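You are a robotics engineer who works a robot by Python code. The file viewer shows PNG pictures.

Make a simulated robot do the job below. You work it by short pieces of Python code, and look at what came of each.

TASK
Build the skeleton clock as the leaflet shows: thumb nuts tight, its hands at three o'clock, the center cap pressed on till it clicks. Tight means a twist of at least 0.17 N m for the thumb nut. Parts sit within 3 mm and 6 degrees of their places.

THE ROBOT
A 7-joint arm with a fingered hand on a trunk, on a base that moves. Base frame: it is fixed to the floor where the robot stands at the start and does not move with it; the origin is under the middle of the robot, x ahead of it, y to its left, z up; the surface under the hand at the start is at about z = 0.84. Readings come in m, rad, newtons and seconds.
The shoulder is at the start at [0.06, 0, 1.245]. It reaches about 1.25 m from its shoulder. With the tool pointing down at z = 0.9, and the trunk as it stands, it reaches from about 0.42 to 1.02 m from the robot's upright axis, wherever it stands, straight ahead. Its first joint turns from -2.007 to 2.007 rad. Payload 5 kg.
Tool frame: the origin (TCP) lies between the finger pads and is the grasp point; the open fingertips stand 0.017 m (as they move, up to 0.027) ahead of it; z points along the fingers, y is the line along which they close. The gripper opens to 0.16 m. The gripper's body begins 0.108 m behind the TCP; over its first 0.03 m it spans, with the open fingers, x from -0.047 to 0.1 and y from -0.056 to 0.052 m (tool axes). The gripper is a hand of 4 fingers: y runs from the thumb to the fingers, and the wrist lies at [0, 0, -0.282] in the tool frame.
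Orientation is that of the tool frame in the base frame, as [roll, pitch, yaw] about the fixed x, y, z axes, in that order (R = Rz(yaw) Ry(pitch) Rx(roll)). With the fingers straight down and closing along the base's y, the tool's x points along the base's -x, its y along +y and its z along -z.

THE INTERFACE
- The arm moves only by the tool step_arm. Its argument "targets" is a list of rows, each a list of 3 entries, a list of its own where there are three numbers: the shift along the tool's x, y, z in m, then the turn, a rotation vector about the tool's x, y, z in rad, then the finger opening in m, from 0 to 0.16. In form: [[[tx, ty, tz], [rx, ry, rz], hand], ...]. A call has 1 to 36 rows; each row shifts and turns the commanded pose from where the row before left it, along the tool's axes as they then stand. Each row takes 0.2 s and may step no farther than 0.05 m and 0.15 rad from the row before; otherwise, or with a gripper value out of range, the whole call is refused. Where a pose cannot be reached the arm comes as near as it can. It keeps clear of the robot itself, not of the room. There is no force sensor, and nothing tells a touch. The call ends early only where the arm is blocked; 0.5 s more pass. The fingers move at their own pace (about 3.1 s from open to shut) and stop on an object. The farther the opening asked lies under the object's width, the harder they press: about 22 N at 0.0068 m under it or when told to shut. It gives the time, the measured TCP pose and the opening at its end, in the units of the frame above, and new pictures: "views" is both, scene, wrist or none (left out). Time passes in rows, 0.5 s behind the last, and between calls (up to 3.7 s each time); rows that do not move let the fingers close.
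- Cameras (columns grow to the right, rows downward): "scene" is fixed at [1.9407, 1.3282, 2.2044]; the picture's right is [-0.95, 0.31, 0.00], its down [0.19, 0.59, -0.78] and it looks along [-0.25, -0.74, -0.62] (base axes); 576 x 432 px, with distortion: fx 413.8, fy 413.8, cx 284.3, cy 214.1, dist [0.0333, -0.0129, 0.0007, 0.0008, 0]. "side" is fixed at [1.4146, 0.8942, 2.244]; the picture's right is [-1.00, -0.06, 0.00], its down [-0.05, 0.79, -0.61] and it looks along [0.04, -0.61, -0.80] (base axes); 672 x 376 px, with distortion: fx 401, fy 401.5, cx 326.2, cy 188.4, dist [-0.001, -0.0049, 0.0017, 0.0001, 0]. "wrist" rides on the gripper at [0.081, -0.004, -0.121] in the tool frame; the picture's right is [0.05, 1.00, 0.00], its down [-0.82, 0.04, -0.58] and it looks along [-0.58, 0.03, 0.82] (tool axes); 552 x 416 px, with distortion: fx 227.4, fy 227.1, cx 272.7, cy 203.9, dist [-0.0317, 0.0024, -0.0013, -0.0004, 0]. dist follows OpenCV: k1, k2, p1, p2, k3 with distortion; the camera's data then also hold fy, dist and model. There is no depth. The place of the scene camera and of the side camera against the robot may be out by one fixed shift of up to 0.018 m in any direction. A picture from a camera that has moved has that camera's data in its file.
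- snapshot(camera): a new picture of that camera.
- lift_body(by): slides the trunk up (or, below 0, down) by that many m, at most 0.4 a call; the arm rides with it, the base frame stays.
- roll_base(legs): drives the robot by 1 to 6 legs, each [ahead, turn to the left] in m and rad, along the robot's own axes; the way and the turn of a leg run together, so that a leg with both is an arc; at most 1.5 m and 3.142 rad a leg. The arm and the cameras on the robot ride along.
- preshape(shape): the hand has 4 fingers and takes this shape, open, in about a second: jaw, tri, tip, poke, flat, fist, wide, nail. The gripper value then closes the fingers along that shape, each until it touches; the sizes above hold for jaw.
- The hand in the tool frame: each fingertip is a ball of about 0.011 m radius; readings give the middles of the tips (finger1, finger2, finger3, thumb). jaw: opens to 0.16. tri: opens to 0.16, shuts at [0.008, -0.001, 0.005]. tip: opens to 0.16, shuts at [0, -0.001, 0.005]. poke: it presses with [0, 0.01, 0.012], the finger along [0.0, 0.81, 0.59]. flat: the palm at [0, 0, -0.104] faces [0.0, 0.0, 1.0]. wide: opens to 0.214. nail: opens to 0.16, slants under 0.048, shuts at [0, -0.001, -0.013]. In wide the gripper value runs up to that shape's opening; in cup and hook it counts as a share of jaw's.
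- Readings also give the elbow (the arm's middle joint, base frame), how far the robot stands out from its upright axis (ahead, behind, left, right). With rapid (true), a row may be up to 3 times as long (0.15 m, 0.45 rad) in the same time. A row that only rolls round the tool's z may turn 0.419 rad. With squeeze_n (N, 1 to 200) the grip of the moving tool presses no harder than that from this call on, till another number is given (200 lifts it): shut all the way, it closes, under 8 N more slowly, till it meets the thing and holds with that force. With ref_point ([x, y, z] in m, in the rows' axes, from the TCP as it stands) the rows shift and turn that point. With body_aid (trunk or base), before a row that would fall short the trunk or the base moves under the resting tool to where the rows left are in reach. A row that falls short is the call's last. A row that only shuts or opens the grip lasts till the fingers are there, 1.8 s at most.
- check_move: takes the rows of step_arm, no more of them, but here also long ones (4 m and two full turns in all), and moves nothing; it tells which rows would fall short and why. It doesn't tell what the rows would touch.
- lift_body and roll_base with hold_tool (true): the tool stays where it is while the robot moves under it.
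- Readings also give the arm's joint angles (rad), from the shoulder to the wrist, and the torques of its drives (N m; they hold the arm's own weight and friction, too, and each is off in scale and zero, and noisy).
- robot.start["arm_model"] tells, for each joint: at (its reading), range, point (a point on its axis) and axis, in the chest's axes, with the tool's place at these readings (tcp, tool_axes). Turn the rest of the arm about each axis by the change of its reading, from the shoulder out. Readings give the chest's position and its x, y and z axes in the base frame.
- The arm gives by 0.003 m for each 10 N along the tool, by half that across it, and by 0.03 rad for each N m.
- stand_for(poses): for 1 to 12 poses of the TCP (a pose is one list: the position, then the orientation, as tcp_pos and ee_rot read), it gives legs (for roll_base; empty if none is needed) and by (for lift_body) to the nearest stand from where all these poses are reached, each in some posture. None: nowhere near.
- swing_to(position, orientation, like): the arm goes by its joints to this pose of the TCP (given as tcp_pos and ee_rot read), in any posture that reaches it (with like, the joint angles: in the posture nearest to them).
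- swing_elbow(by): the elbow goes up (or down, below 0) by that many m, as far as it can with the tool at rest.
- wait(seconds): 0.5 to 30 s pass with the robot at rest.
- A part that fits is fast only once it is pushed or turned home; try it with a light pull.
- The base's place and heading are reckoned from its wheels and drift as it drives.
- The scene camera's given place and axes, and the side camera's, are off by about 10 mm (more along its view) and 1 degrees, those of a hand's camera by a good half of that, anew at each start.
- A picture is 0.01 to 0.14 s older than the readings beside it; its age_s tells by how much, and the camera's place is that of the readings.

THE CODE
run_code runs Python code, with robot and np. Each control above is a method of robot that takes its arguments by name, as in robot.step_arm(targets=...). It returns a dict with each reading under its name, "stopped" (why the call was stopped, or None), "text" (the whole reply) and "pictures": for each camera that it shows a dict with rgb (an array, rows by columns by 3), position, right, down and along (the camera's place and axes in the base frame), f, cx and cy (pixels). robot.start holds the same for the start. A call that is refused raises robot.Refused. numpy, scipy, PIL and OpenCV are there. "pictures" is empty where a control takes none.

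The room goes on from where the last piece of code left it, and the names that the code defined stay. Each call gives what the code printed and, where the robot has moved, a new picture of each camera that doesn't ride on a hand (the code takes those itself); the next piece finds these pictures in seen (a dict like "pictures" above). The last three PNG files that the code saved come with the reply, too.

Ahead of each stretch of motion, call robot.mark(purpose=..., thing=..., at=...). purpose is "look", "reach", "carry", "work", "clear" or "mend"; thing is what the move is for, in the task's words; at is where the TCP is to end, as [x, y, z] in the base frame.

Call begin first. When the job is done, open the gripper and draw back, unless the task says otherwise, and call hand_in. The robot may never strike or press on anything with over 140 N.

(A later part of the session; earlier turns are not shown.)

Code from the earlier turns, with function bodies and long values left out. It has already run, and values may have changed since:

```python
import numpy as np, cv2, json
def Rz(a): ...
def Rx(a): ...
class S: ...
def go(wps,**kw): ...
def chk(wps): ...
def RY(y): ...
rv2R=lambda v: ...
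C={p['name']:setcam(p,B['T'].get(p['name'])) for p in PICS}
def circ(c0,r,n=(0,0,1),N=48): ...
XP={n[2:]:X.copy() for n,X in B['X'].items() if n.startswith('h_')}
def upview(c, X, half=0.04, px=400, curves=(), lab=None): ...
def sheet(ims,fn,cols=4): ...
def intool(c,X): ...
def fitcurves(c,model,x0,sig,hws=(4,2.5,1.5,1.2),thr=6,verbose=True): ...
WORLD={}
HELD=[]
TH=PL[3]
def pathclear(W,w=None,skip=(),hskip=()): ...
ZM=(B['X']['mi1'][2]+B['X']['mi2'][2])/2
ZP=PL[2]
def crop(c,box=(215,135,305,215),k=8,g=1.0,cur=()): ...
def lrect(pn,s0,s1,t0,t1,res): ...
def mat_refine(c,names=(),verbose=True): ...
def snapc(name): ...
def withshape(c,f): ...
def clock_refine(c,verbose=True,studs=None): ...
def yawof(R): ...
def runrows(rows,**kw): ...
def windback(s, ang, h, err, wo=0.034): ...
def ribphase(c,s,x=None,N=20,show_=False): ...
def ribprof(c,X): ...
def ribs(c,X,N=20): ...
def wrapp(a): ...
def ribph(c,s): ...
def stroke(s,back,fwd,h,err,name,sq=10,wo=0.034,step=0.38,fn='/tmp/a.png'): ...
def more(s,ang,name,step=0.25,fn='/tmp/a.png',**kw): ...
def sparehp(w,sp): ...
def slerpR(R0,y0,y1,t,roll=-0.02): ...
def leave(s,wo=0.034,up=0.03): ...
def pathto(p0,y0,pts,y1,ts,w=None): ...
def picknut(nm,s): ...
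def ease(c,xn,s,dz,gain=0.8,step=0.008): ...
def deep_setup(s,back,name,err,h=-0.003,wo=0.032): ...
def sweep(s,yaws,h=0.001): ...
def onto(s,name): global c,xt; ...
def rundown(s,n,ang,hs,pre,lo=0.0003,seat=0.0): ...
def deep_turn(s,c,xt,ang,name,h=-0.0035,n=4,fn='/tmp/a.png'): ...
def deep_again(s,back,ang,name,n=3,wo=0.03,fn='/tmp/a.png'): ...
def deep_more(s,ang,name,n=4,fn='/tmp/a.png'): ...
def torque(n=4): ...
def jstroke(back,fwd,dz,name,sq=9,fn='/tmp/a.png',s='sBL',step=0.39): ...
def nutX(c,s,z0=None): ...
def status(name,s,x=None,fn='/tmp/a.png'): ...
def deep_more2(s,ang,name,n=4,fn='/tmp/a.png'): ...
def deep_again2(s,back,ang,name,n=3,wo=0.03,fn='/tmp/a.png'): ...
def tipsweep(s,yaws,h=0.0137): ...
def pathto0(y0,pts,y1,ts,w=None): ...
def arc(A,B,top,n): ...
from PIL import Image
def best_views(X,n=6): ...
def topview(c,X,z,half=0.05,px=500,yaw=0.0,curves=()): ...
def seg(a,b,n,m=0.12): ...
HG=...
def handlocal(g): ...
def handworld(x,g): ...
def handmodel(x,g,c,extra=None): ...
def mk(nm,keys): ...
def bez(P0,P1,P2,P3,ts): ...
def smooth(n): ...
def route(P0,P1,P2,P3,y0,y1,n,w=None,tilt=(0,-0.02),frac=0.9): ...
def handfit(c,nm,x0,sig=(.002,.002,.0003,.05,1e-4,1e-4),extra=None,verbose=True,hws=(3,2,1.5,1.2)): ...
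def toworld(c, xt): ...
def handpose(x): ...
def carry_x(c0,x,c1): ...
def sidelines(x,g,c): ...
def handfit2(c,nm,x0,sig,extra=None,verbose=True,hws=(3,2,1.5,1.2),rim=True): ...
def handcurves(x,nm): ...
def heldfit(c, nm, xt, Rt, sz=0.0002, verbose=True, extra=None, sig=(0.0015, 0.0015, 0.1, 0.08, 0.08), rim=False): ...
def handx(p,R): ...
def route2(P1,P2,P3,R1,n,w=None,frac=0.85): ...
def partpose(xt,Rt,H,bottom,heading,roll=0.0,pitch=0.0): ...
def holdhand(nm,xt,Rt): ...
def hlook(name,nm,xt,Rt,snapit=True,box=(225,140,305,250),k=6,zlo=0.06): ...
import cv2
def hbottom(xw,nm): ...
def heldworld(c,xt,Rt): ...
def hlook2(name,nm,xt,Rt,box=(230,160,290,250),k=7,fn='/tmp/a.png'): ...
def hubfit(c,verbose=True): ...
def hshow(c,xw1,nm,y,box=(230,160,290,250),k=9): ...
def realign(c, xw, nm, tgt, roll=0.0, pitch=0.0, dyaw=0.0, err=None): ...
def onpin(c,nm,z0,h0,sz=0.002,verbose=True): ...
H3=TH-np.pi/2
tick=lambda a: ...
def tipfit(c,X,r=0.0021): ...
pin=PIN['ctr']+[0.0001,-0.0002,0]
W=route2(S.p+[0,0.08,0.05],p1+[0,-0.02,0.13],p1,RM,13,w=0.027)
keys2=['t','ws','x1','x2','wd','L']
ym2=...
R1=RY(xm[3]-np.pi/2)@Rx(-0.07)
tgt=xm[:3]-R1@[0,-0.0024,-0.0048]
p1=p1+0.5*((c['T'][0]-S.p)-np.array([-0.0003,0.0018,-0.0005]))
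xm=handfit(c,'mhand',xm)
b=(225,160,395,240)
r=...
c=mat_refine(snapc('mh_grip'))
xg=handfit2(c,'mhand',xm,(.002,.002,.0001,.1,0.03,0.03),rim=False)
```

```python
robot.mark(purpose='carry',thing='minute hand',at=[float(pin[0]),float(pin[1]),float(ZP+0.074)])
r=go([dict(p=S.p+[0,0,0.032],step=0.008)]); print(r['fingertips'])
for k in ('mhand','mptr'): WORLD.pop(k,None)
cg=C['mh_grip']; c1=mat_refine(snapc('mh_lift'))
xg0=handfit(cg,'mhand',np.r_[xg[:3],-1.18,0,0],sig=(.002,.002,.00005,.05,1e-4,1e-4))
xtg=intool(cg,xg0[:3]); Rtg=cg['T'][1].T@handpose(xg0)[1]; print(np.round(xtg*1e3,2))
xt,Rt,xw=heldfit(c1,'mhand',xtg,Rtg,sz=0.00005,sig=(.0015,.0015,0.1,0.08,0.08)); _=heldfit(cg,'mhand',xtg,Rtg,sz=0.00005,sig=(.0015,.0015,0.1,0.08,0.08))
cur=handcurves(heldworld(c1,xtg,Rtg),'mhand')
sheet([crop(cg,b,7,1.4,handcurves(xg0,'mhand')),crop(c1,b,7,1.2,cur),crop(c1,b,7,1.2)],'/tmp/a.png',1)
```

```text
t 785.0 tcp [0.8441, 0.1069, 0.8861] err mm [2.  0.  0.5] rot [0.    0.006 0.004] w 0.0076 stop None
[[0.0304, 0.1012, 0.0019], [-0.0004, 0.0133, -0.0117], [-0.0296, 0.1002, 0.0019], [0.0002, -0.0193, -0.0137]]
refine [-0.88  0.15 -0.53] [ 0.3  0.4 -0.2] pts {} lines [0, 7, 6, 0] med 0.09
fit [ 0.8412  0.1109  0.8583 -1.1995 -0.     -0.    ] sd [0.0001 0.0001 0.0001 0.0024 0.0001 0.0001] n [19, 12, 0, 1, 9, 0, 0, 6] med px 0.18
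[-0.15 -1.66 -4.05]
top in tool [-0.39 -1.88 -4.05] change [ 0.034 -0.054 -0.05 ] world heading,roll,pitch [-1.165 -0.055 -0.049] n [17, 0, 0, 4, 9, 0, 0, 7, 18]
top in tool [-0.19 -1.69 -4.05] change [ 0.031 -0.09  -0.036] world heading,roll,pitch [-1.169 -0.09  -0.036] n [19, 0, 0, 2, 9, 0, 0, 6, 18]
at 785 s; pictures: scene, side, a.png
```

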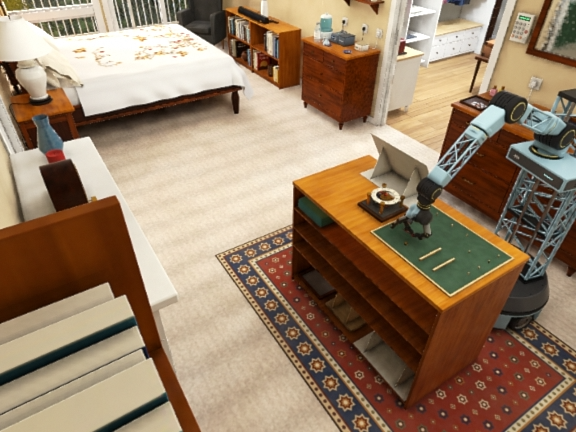

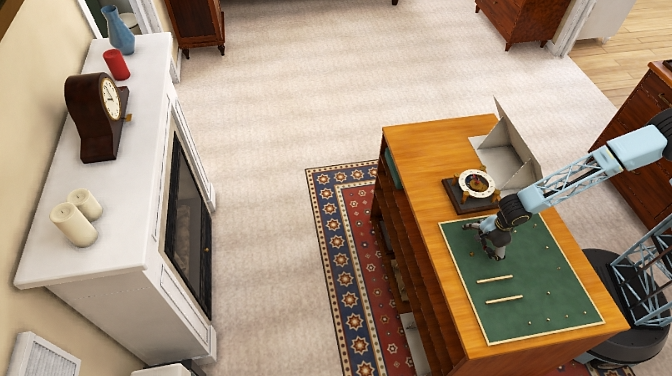

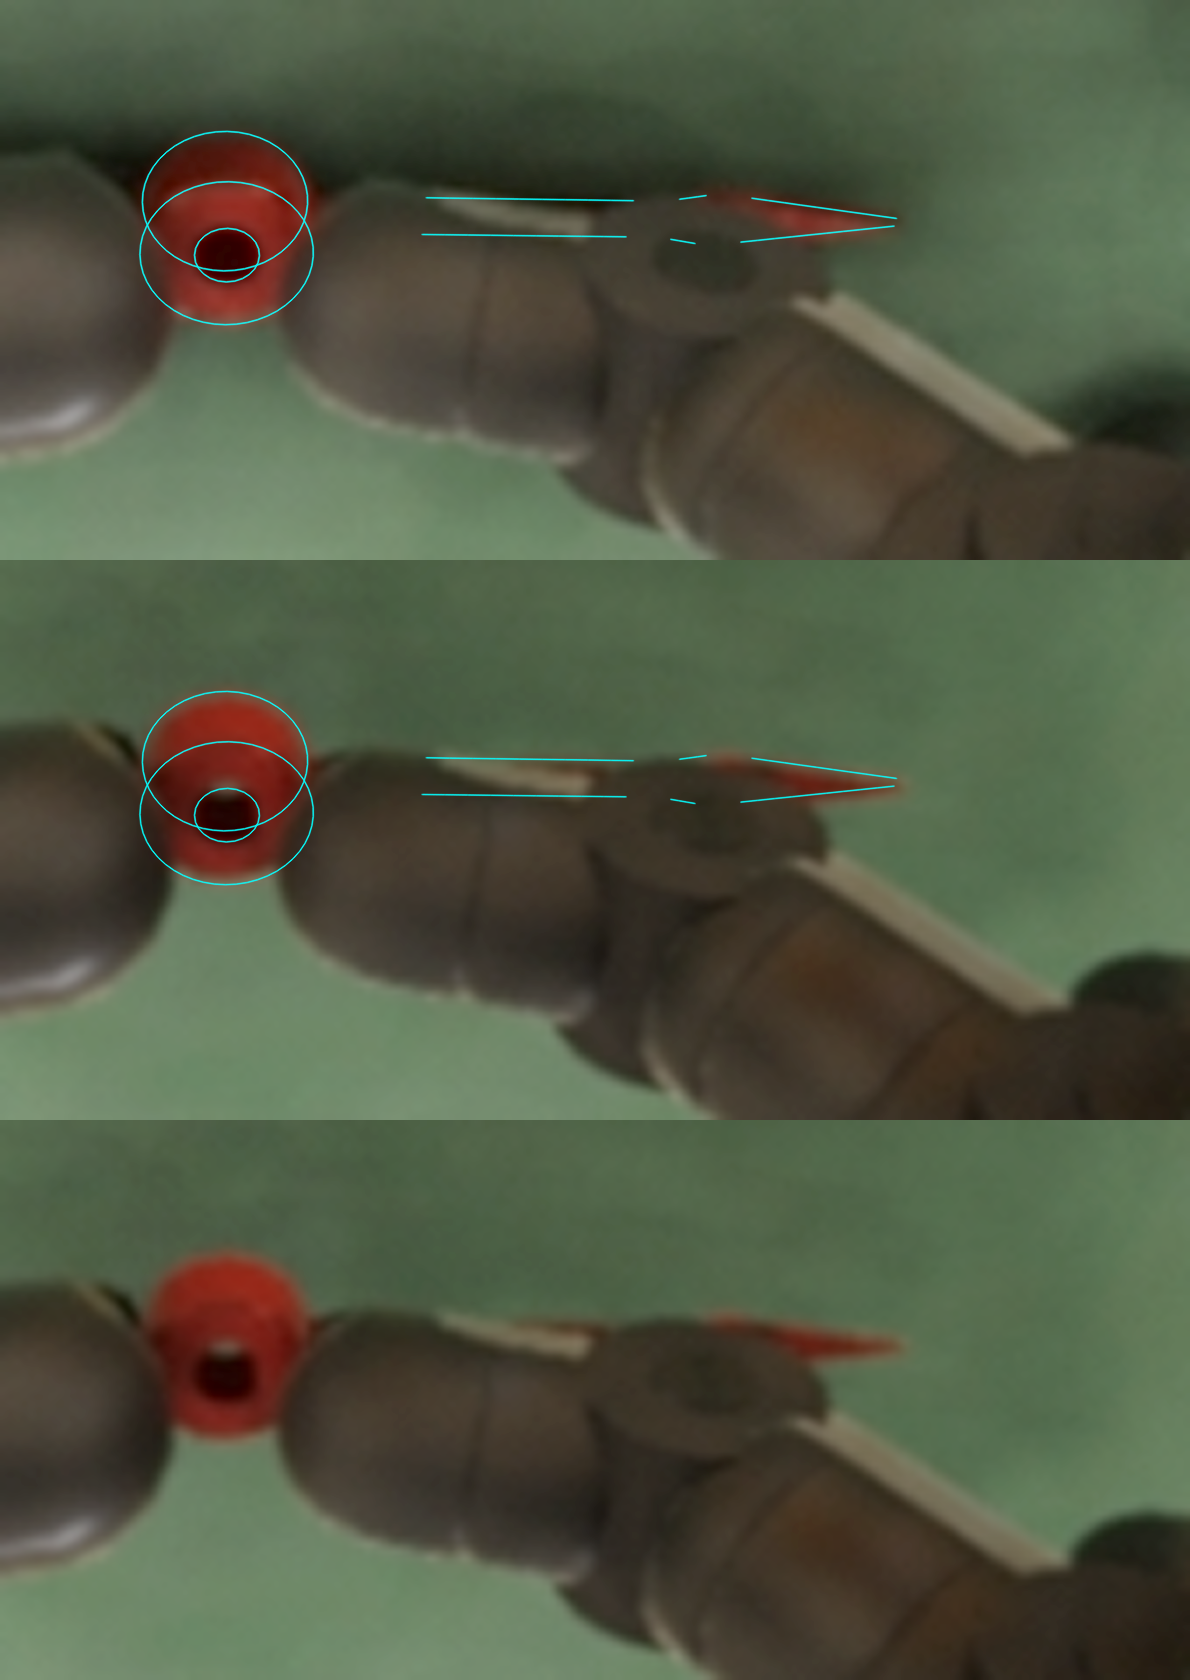

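```python
xt=np.array([-0.00015,-0.0017,-0.0039]); Rt=Rtg@rv2R(np.array([0,-0.01,0])); holdhand('mhand',xt,Rt)
E0=np.array([0.0003,0.0016,0.0])
p1,R1=partpose(xt,Rt,0.009,pin+[0,0,0.012],TH); p1=p1-E0; print(yawof(R1),R1[:,2])
W=route2(S.p+[0.0,0.0,0.13],p1+[0.0,0.09,0.085],p1,R1,18)
wc=pathclear(W,w=0.008); print(wc); rr=chk(W)
```

```text
-1.3020568946575641 [ 0.0576  0.0116 -0.9983]
[0.842 0.106 0.898] (50.7, 'cap', 'f20') (43.0, 'cap', 'held')
[0.842 0.104 0.913] (61.0, 'cap', 'f20') (53.1, 'cap', 'held')
[0.842 0.099 0.929] (74.5, 'cap', 'fnail') (66.5, 'cap', 'held')
[0.842 0.091 0.945] (87.6, 'snut_sTL', 'f30') (82.3, 'cap', 'held')
[0.841 0.079 0.961] (85.0, 'snut_sTL', 'f30') (99.7, 'cap', 'held')
[0.841 0.063 0.976] (83.0, 'snut_sTL', 'f30') (118.2, 'cap', 'held')
[0.84  0.044 0.99 ] (81.6, 'snut_sTL', 'f30') (117.2, 'snut_sTL', 'held')
[0.84  0.021 1.001] (80.7, 'snut_sTL', 'f30') (108.0, 'snut_sTL', 'held')
[ 0.839 -0.003  1.009] (80.2, 'snut_sTL', 'f30') (98.4, 'snut_sTL', 'held')
[ 0.839 -0.029  1.013] (80.0, 'snut_sTL', 'f30') (89.1, 'snut_sTL', 'held')
[ 0.838 -0.055  1.015] (79.9, 'snut_sTL', 'f30') (80.8, 'snut_sTL', 'held')
[ 0.838 -0.08   1.014] (79.1, 'snut_sTL', 'f30') (73.7, 'snut_sTL', 'held')
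[ 0.837 -0.104  1.01 ] (77.2, 'snut_sTL', 'f30') (68.2, 'snut_sTL', 'held')
[ 0.837 -0.125  1.003] (68.3, 'pin_ctr', 'th0') (61.5, 'pin_ctr', 'held')
[ 0.837 -0.144  0.996] (50.4, 'pin_ctr', 'tnail') (43.5, 'pin_ctr', 'held')
[ 0.837 -0.159  0.987] (35.6, 'pin_ctr', 'tnail') (28.8, 'pin_ctr', 'held')
[ 0.837 -0.171  0.978] (24.3, 'pin_ctr', 'tnail') (18.6, 'pin_ctr', 'held')
[ 0.837 -0.181  0.97 ] (16.8, 'pin_ctr', 'tnail') (11.4, 'pin_ctr', 'held')
11.4
every row is in reach
fingertips at the last pose, as now bent (base frame): [[0.927, -0.124, 0.974], [0.85, -0.176, 0.983], [0.942, -0.182, 0.974], [0.819, -0.185, 0.983]]
at 785 s; pictures: scene, side
```

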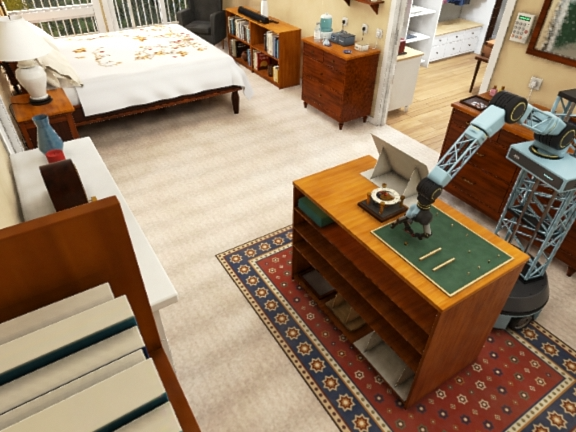

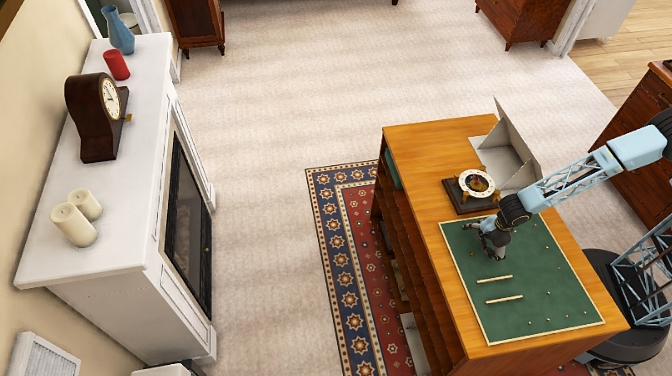

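```python
r=go(W); print(r['fingertips'])
def mlook(name,xt,Rt,nm='mhand',box=(230,150,390,235),k=7):
    c=clock_refine(snapc(name)); xw=heldworld(c,xt,Rt); b_=hbottom(xw,nm)
    print('if unmoved: bottom-pin mm',np.round((b_-pin)*1e3,2),'above plate',round((b_[2]-ZP)*1e3,1),'heading,roll,pitch',np.round(xw[3:],3),'true-cmd',np.round((c['T'][0]-S.p)*1e3,1))
    cur=handcurves(xw,nm)+[circ(pin,0.002),tick(TH)]
    sheet([crop(c,box,k,1.2,cur),crop(c,box,k,1.2)],'/tmp/a.png',1); return c,xw
c,xw=mlook('mh_hover',xt,Rt)
```

```text
t 788.9 tcp [0.8366, -0.1804, 0.9693] err mm [-0.1  0.1 -0.9] rot [ 0.004 -0.003  0.003] w 0.0076 stop None
[[0.0304, 0.1012, 0.0019], [-0.0004, 0.0133, -0.0117], [-0.0296, 0.1002, 0.0019], [0.0002, -0.0193, -0.0137]]
refine [-0.29  0.56  0.32] [-0.4  0.3  0.8] pts {} lines [40, 18, 38, 6, 0, 0] med 0.39
if unmoved: bottom-pin mm [-0.34  0.26 11.71] above plate 99.5 heading,roll,pitch [ 0.259  0.002 -0.004] true-cmd [-0.1  1.9 -0.3]
at 789 s; pictures: scene, side, a.png
```

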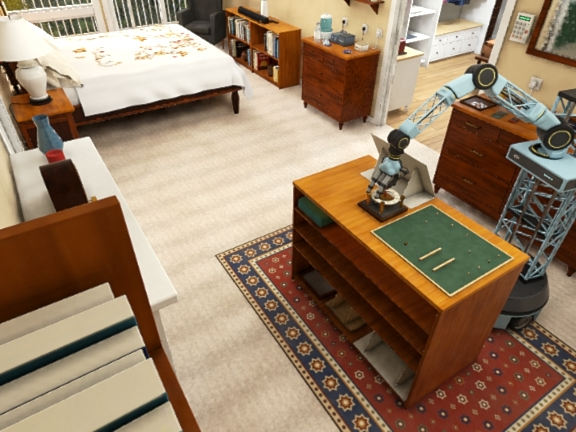

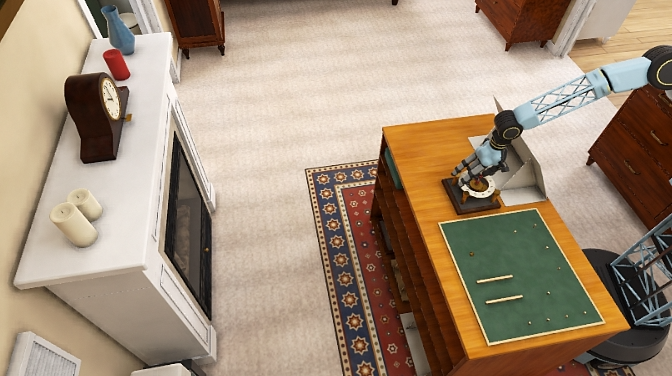

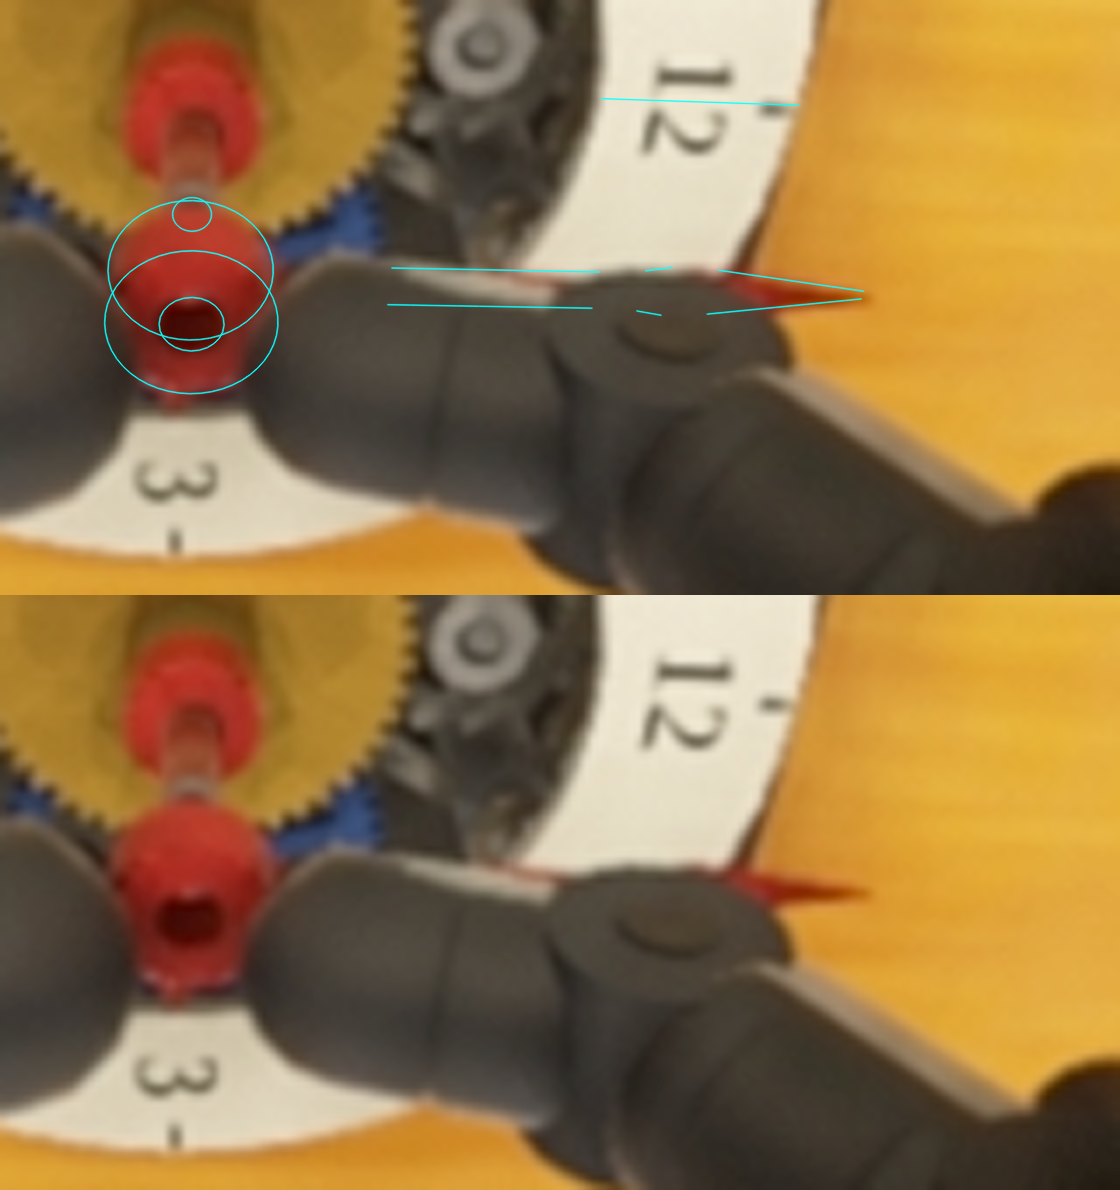

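```python
xt=xt+[0,-0.00012,0]
d=np.array([0.00025,-0.0001,-0.0098]); R1=Rz(-0.010)@S.R
r=go([dict(p=S.p+d*[1,1,0.6],R=R1),dict(p=S.p+d)]); c,xw=mlook('mh_low',xt,Rt)
```

```text
t 789.8 tcp [0.8372, -0.18, 0.9592] err mm [ 0.3  0.6 -1.2] rot [ 0.002 -0.004  0.005] w 0.0076 stop None
refine [-0.16  0.02  0.51] [-0.8  0.3  0.8] pts {} lines [42, 18, 39, 6, 0, 0] med 0.36
if unmoved: bottom-pin mm [ 0.21 -0.28  2.2 ] above plate 90.0 heading,roll,pitch [ 0.25   0.    -0.005] true-cmd [0.4 1.4 0. ]
at 790 s; pictures: scene, side, a.png
```

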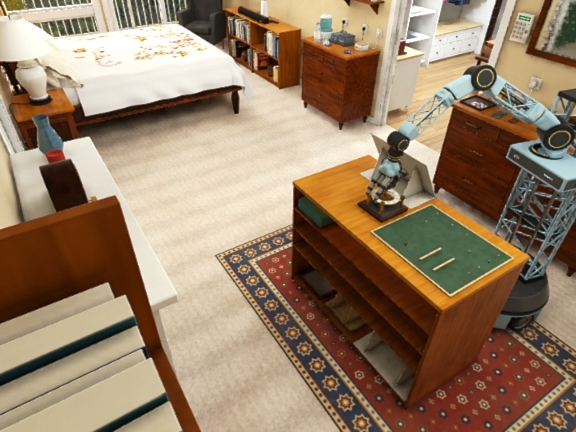

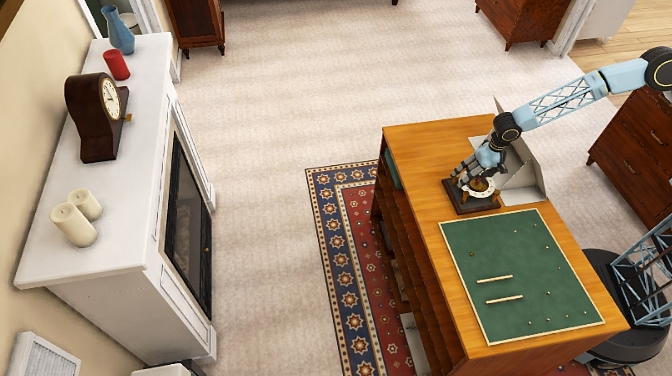

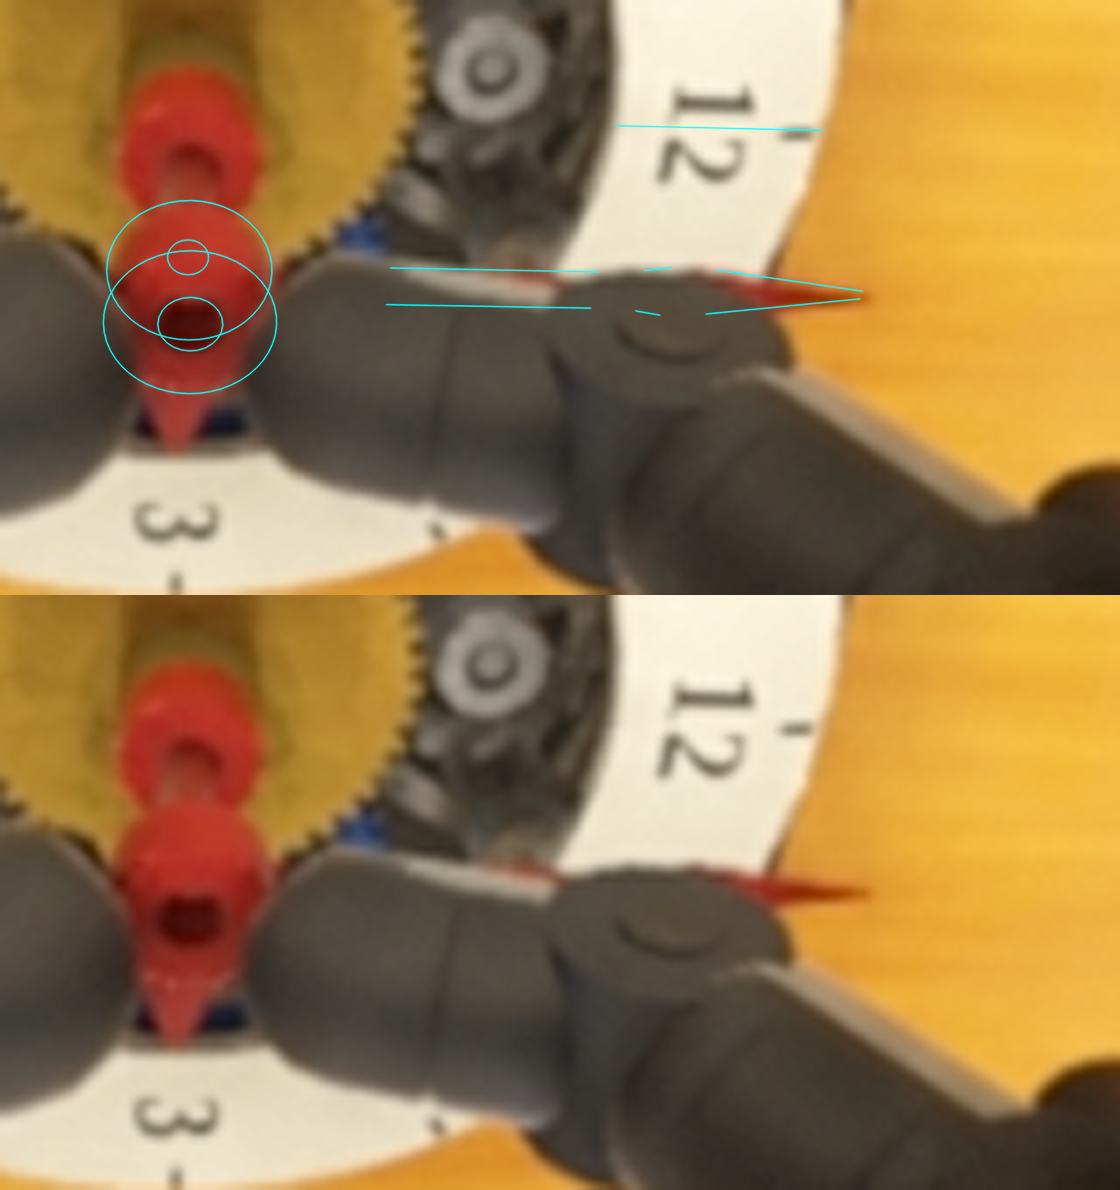

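```python
p0=S.p.copy()
r=go([dict(p=p0+[-0.0001,0.0001,-0.0035]),dict(p=p0+[-0.0001,0.0001,-0.007])]); print(r['joint torques']); c,xw=mlook('mh_in',xt,Rt)
```

```text
t 790.5 tcp [0.8367, -0.1801, 0.9521] err mm [-0.1  0.4 -1.3] rot [ 0.004 -0.005  0.006] w 0.0076 stop None
[-1.27, -33.91, 7.18, -5.19, -0.22, -0.34, 0.03]
refine [-0.13  0.56  0.18] [-1.1  0.   0.7] pts {} lines [42, 18, 39, 6, 0, 0] med 0.35
if unmoved: bottom-pin mm [-0.18  0.38 -5.5 ] above plate 82.3 heading,roll,pitch [ 0.25   0.001 -0.005] true-cmd [ 0.1  2.  -0.7]
at 790 s; pictures: scene, side, a.png
```

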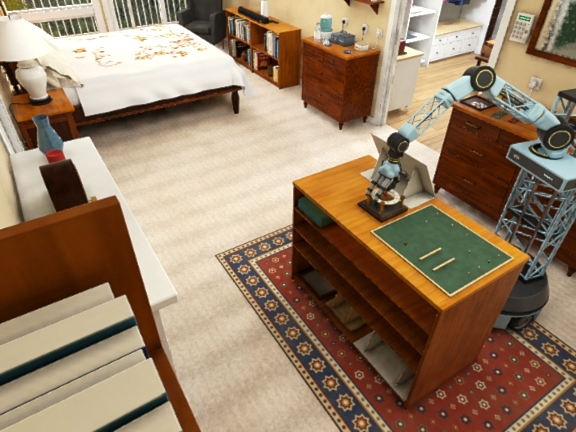

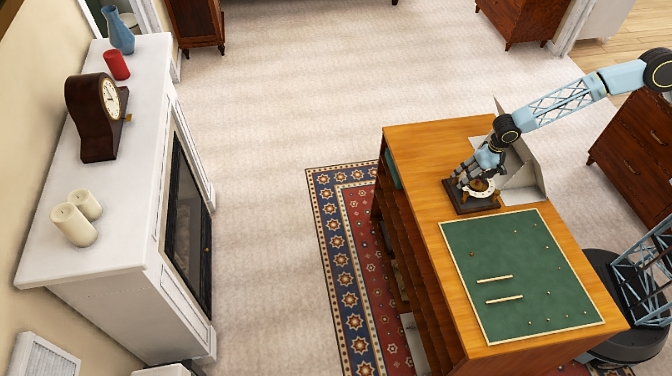

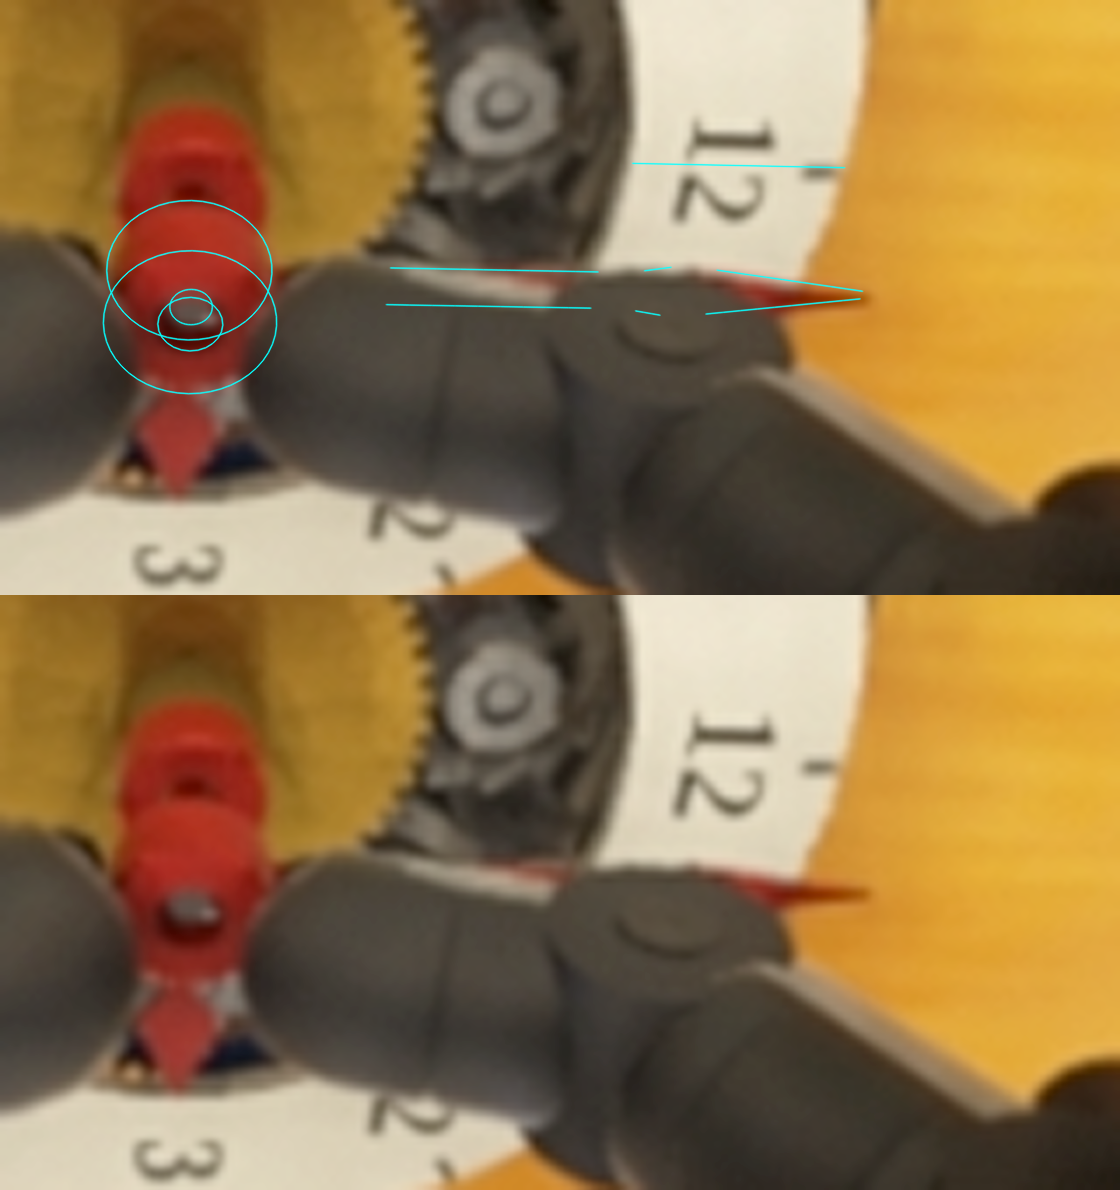

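```python
p0=S.p.copy()
r=go([dict(p=p0+[0,0,-0.005]),dict(p=p0+[0,0,-0.010]),dict(p=p0+[0,0,-0.013])]); print(r['joint torques']); c,xw=mlook('mh_seat',xt,Rt,box=(230,165,390,265))
```

```text
t 791.4 tcp [0.8362, -0.1795, 0.9415] err mm [-0.6  1.   1.1] rot [ 0.    -0.004  0.005] w 0.0077 stop None
[-1.36, -32.78, 5.24, -5.95, -0.6, -0.84, 0.1]
refine [ 0.43 -0.05  0.18] [-0.3  0.7  0.7] pts {} lines [44, 18, 40, 6, 0, 0] med 0.33
if unmoved: bottom-pin mm [  0.15   0.15 -16.67] above plate 71.2 heading,roll,pitch [ 0.25  -0.001 -0.005] true-cmd [0.4 1.8 1.1]
at 791 s; pictures: scene, side, a.png
```

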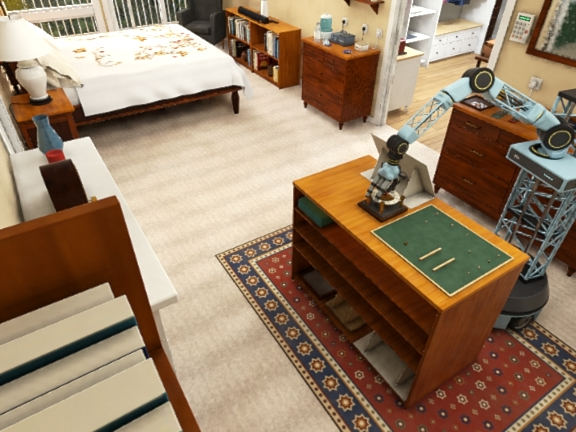

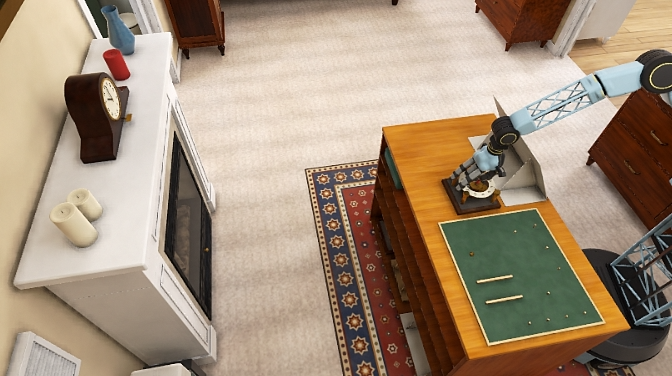

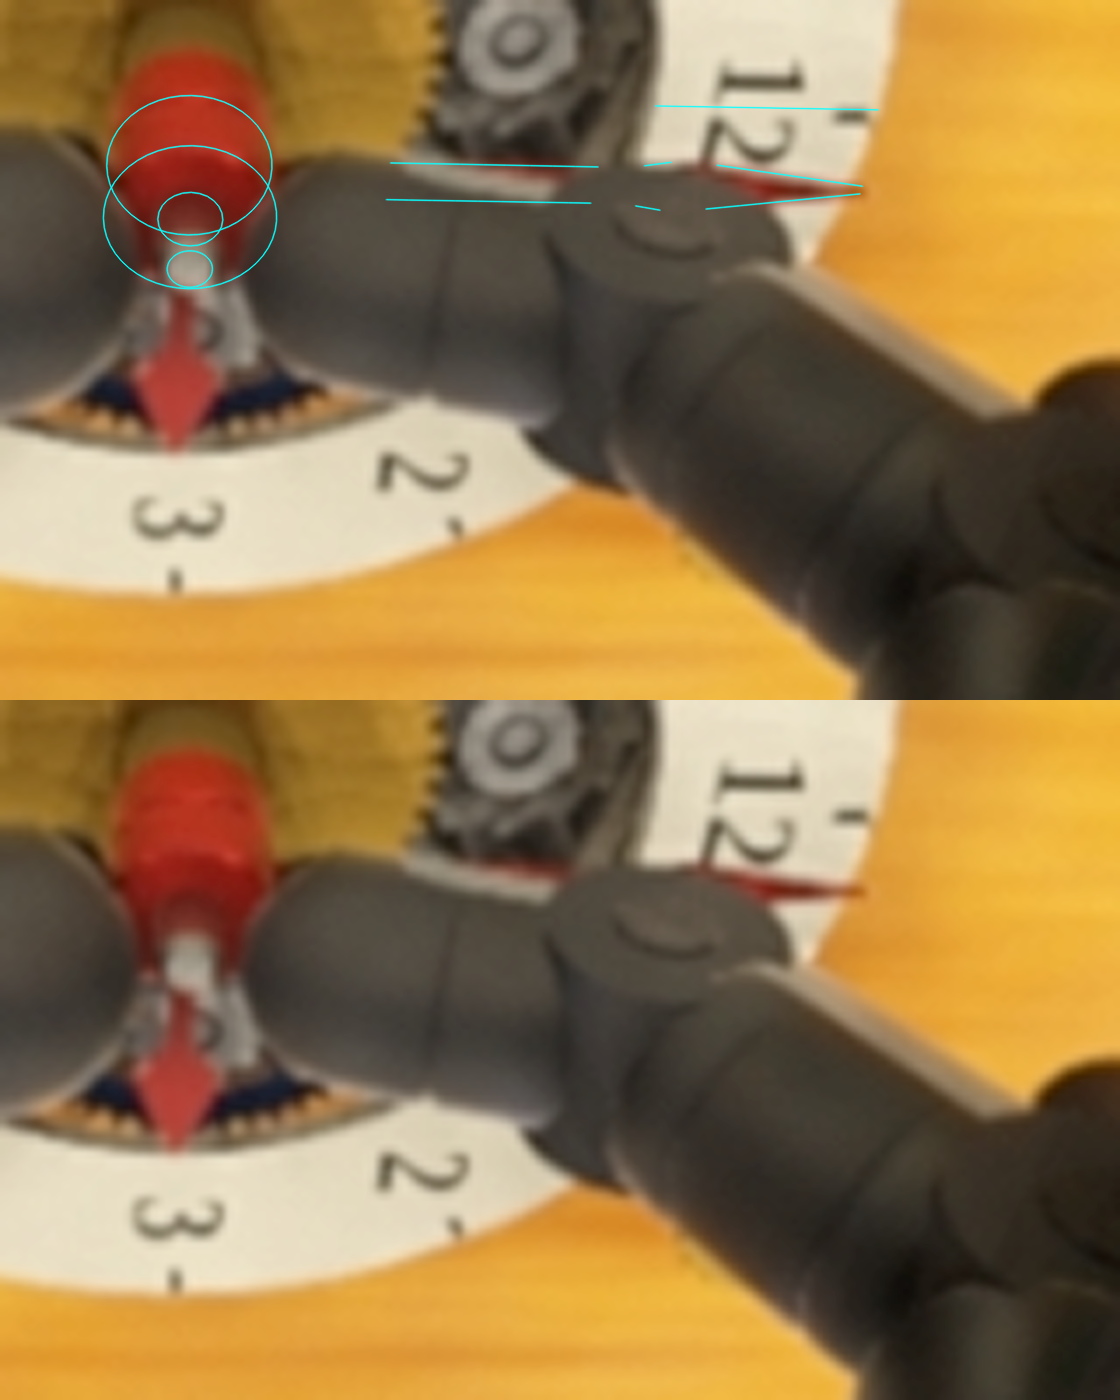

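```python
robot.mark(purpose='clear',thing='minute hand',at=[float(S.p[0]),float(S.p[1]),0.985])
p0=S.p.copy(); HELD[:]=[]
r=go([dict(w=0.026),dict(p=p0+[0,0,0.010]),dict(p=p0+[0,0,0.026]),dict(p=p0+[0,0.003,0.045])]); print(r['fingertips'])
c=clock_refine(snapc('mh_up')); xs2=onpin(c,'mhand',0.9445,0.25)
bb=(225,125,375,235); sheet([crop(c,bb,7,1.2,handcurves(xs2,'mhand')+[circ(pin,0.002),tick(H3),tick(TH)]+handworld(np.r_[pin[:2],0.9345,H3,0,0],HG['hhand'])[2:]),crop(c,bb,7,1.2)],'/tmp/a.png',1)
```

```text
t 793.7 tcp [0.8377, -0.1777, 0.9856] err mm [ 0.9 -0.2  0.2] rot [ 0.002 -0.007  0.003] w 0.0257 stop None
[[0.0307, 0.1223, -0.013], [-0.0001, 0.0234, -0.0116], [-0.0299, 0.1157, -0.0076], [-0.0001, -0.0262, -0.0134]]
refine [-0.17 -0.17  0.35] [-0.5  0.3  0.8] pts {} lines [43, 18, 39, 5, 0, 0] med 0.37
hub bottom above plate 69.69 off pin [0.62 0.01] heading,roll,pitch [ 0.256  0.01  -0.005] top in tool [-1.7 -4.7 41.9] n [25, 0, 10, 4, 10, 10, 4, 9, 19]
at 794 s; pictures: scene, side, a.png
```

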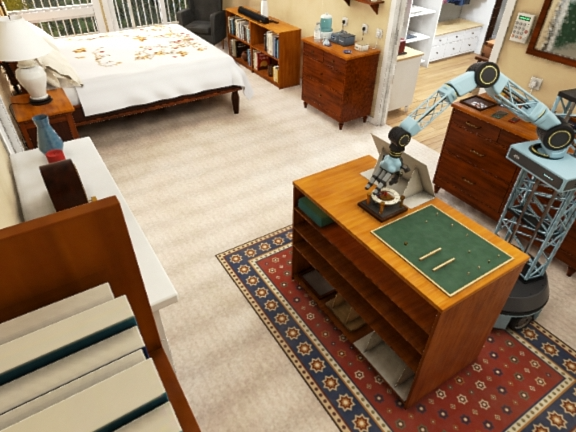

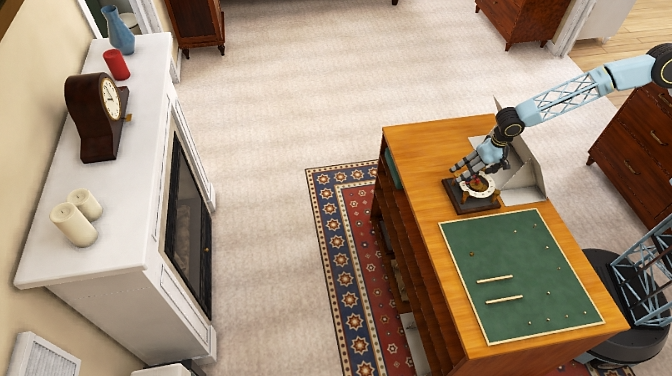

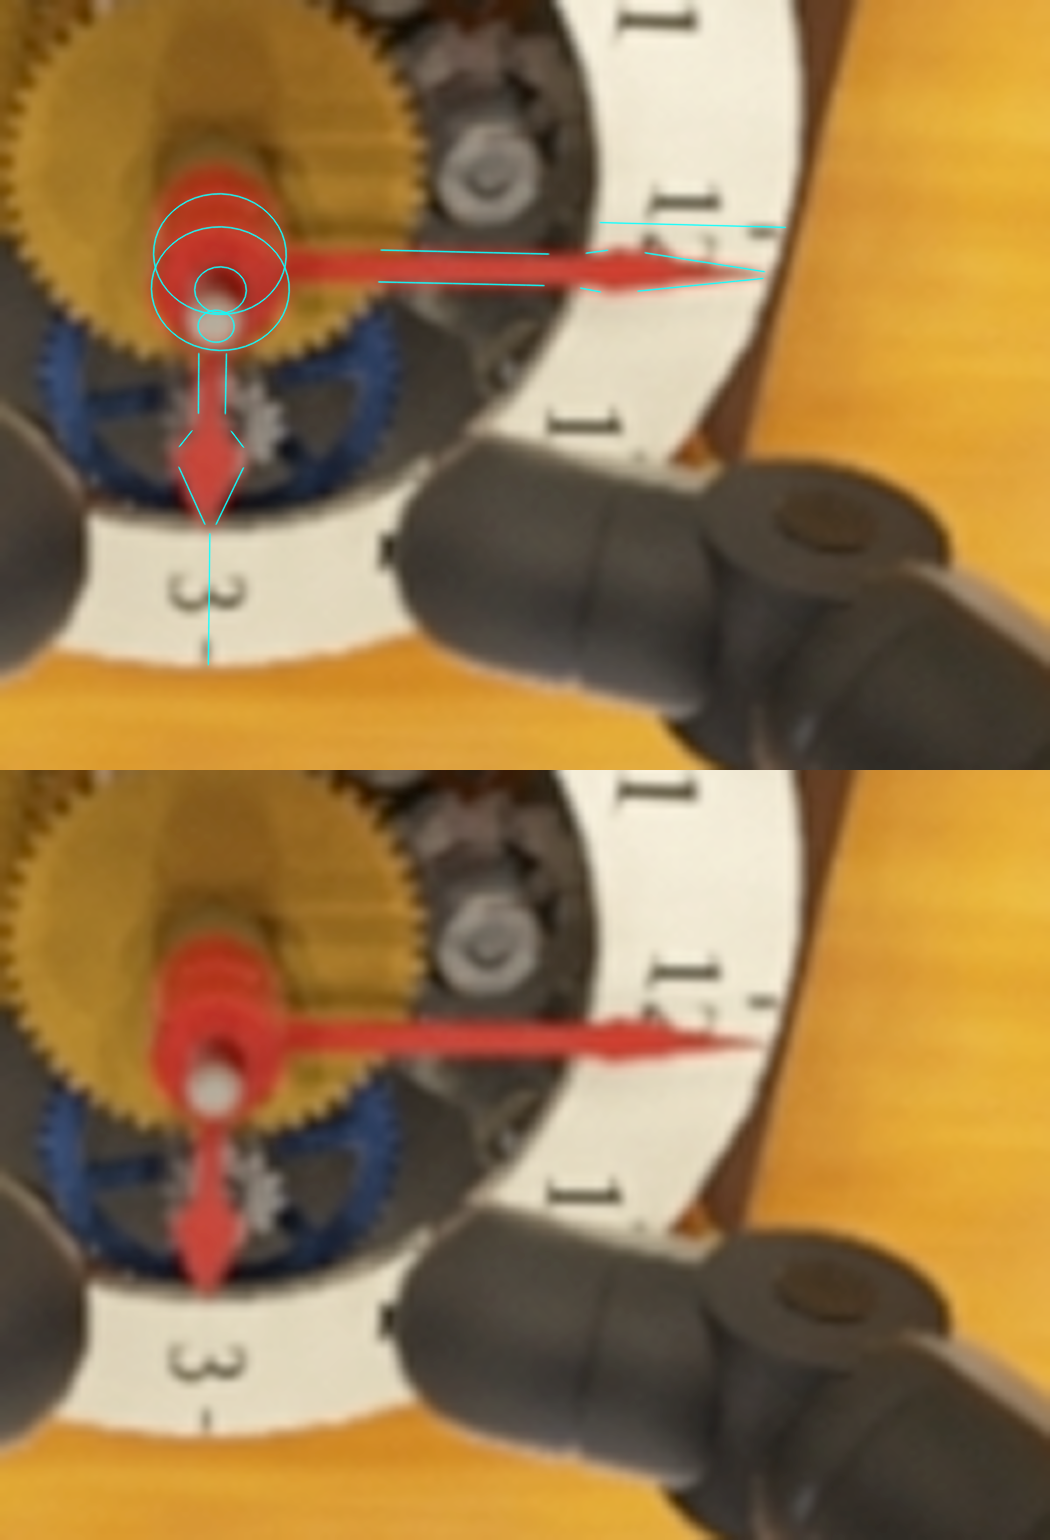

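```python
u12=np.array([np.cos(TH),np.sin(TH)])
WORLD['mh_on']=[(pin[0],pin[1],0.008,ZP+0.069,ZP+0.0787)]+[(*(pin[:2]+u12*l),0.003,ZP+0.0697,ZP+0.072) for l in np.linspace(0.011,0.068,12)]
Xc=np.r_[XP['cap'][:2],ZM]
ks=['mh_pre','mh_down','mh_lift','hw_down','n3_down2','n3_down']
def capcurves(x,g): return [circ(np.r_[x[:2],x[2]+z],r) for r,z in g]
g0=[(0.0075,0),(0.0075,0.0095),(0.004,0.012)]
sheet([upview(C[k],Xc+[0,0,0.006],0.013,400,capcurves(Xc,g0)) for k in ks],'/tmp/a.png',3)
sheet([upview(C[k],Xc+[0,0,0.006],0.013,400) for k in ks],'/tmp/b.png',3)
Image.fromarray(cv2.resize(lrect('leaf2',0.16,0.245,-0.012,0.088,0.0001),None,fx=1,fy=1)).save('/tmp/c.png')
```

```text
at 794 s; pictures: a.png, b.png, c.png
```

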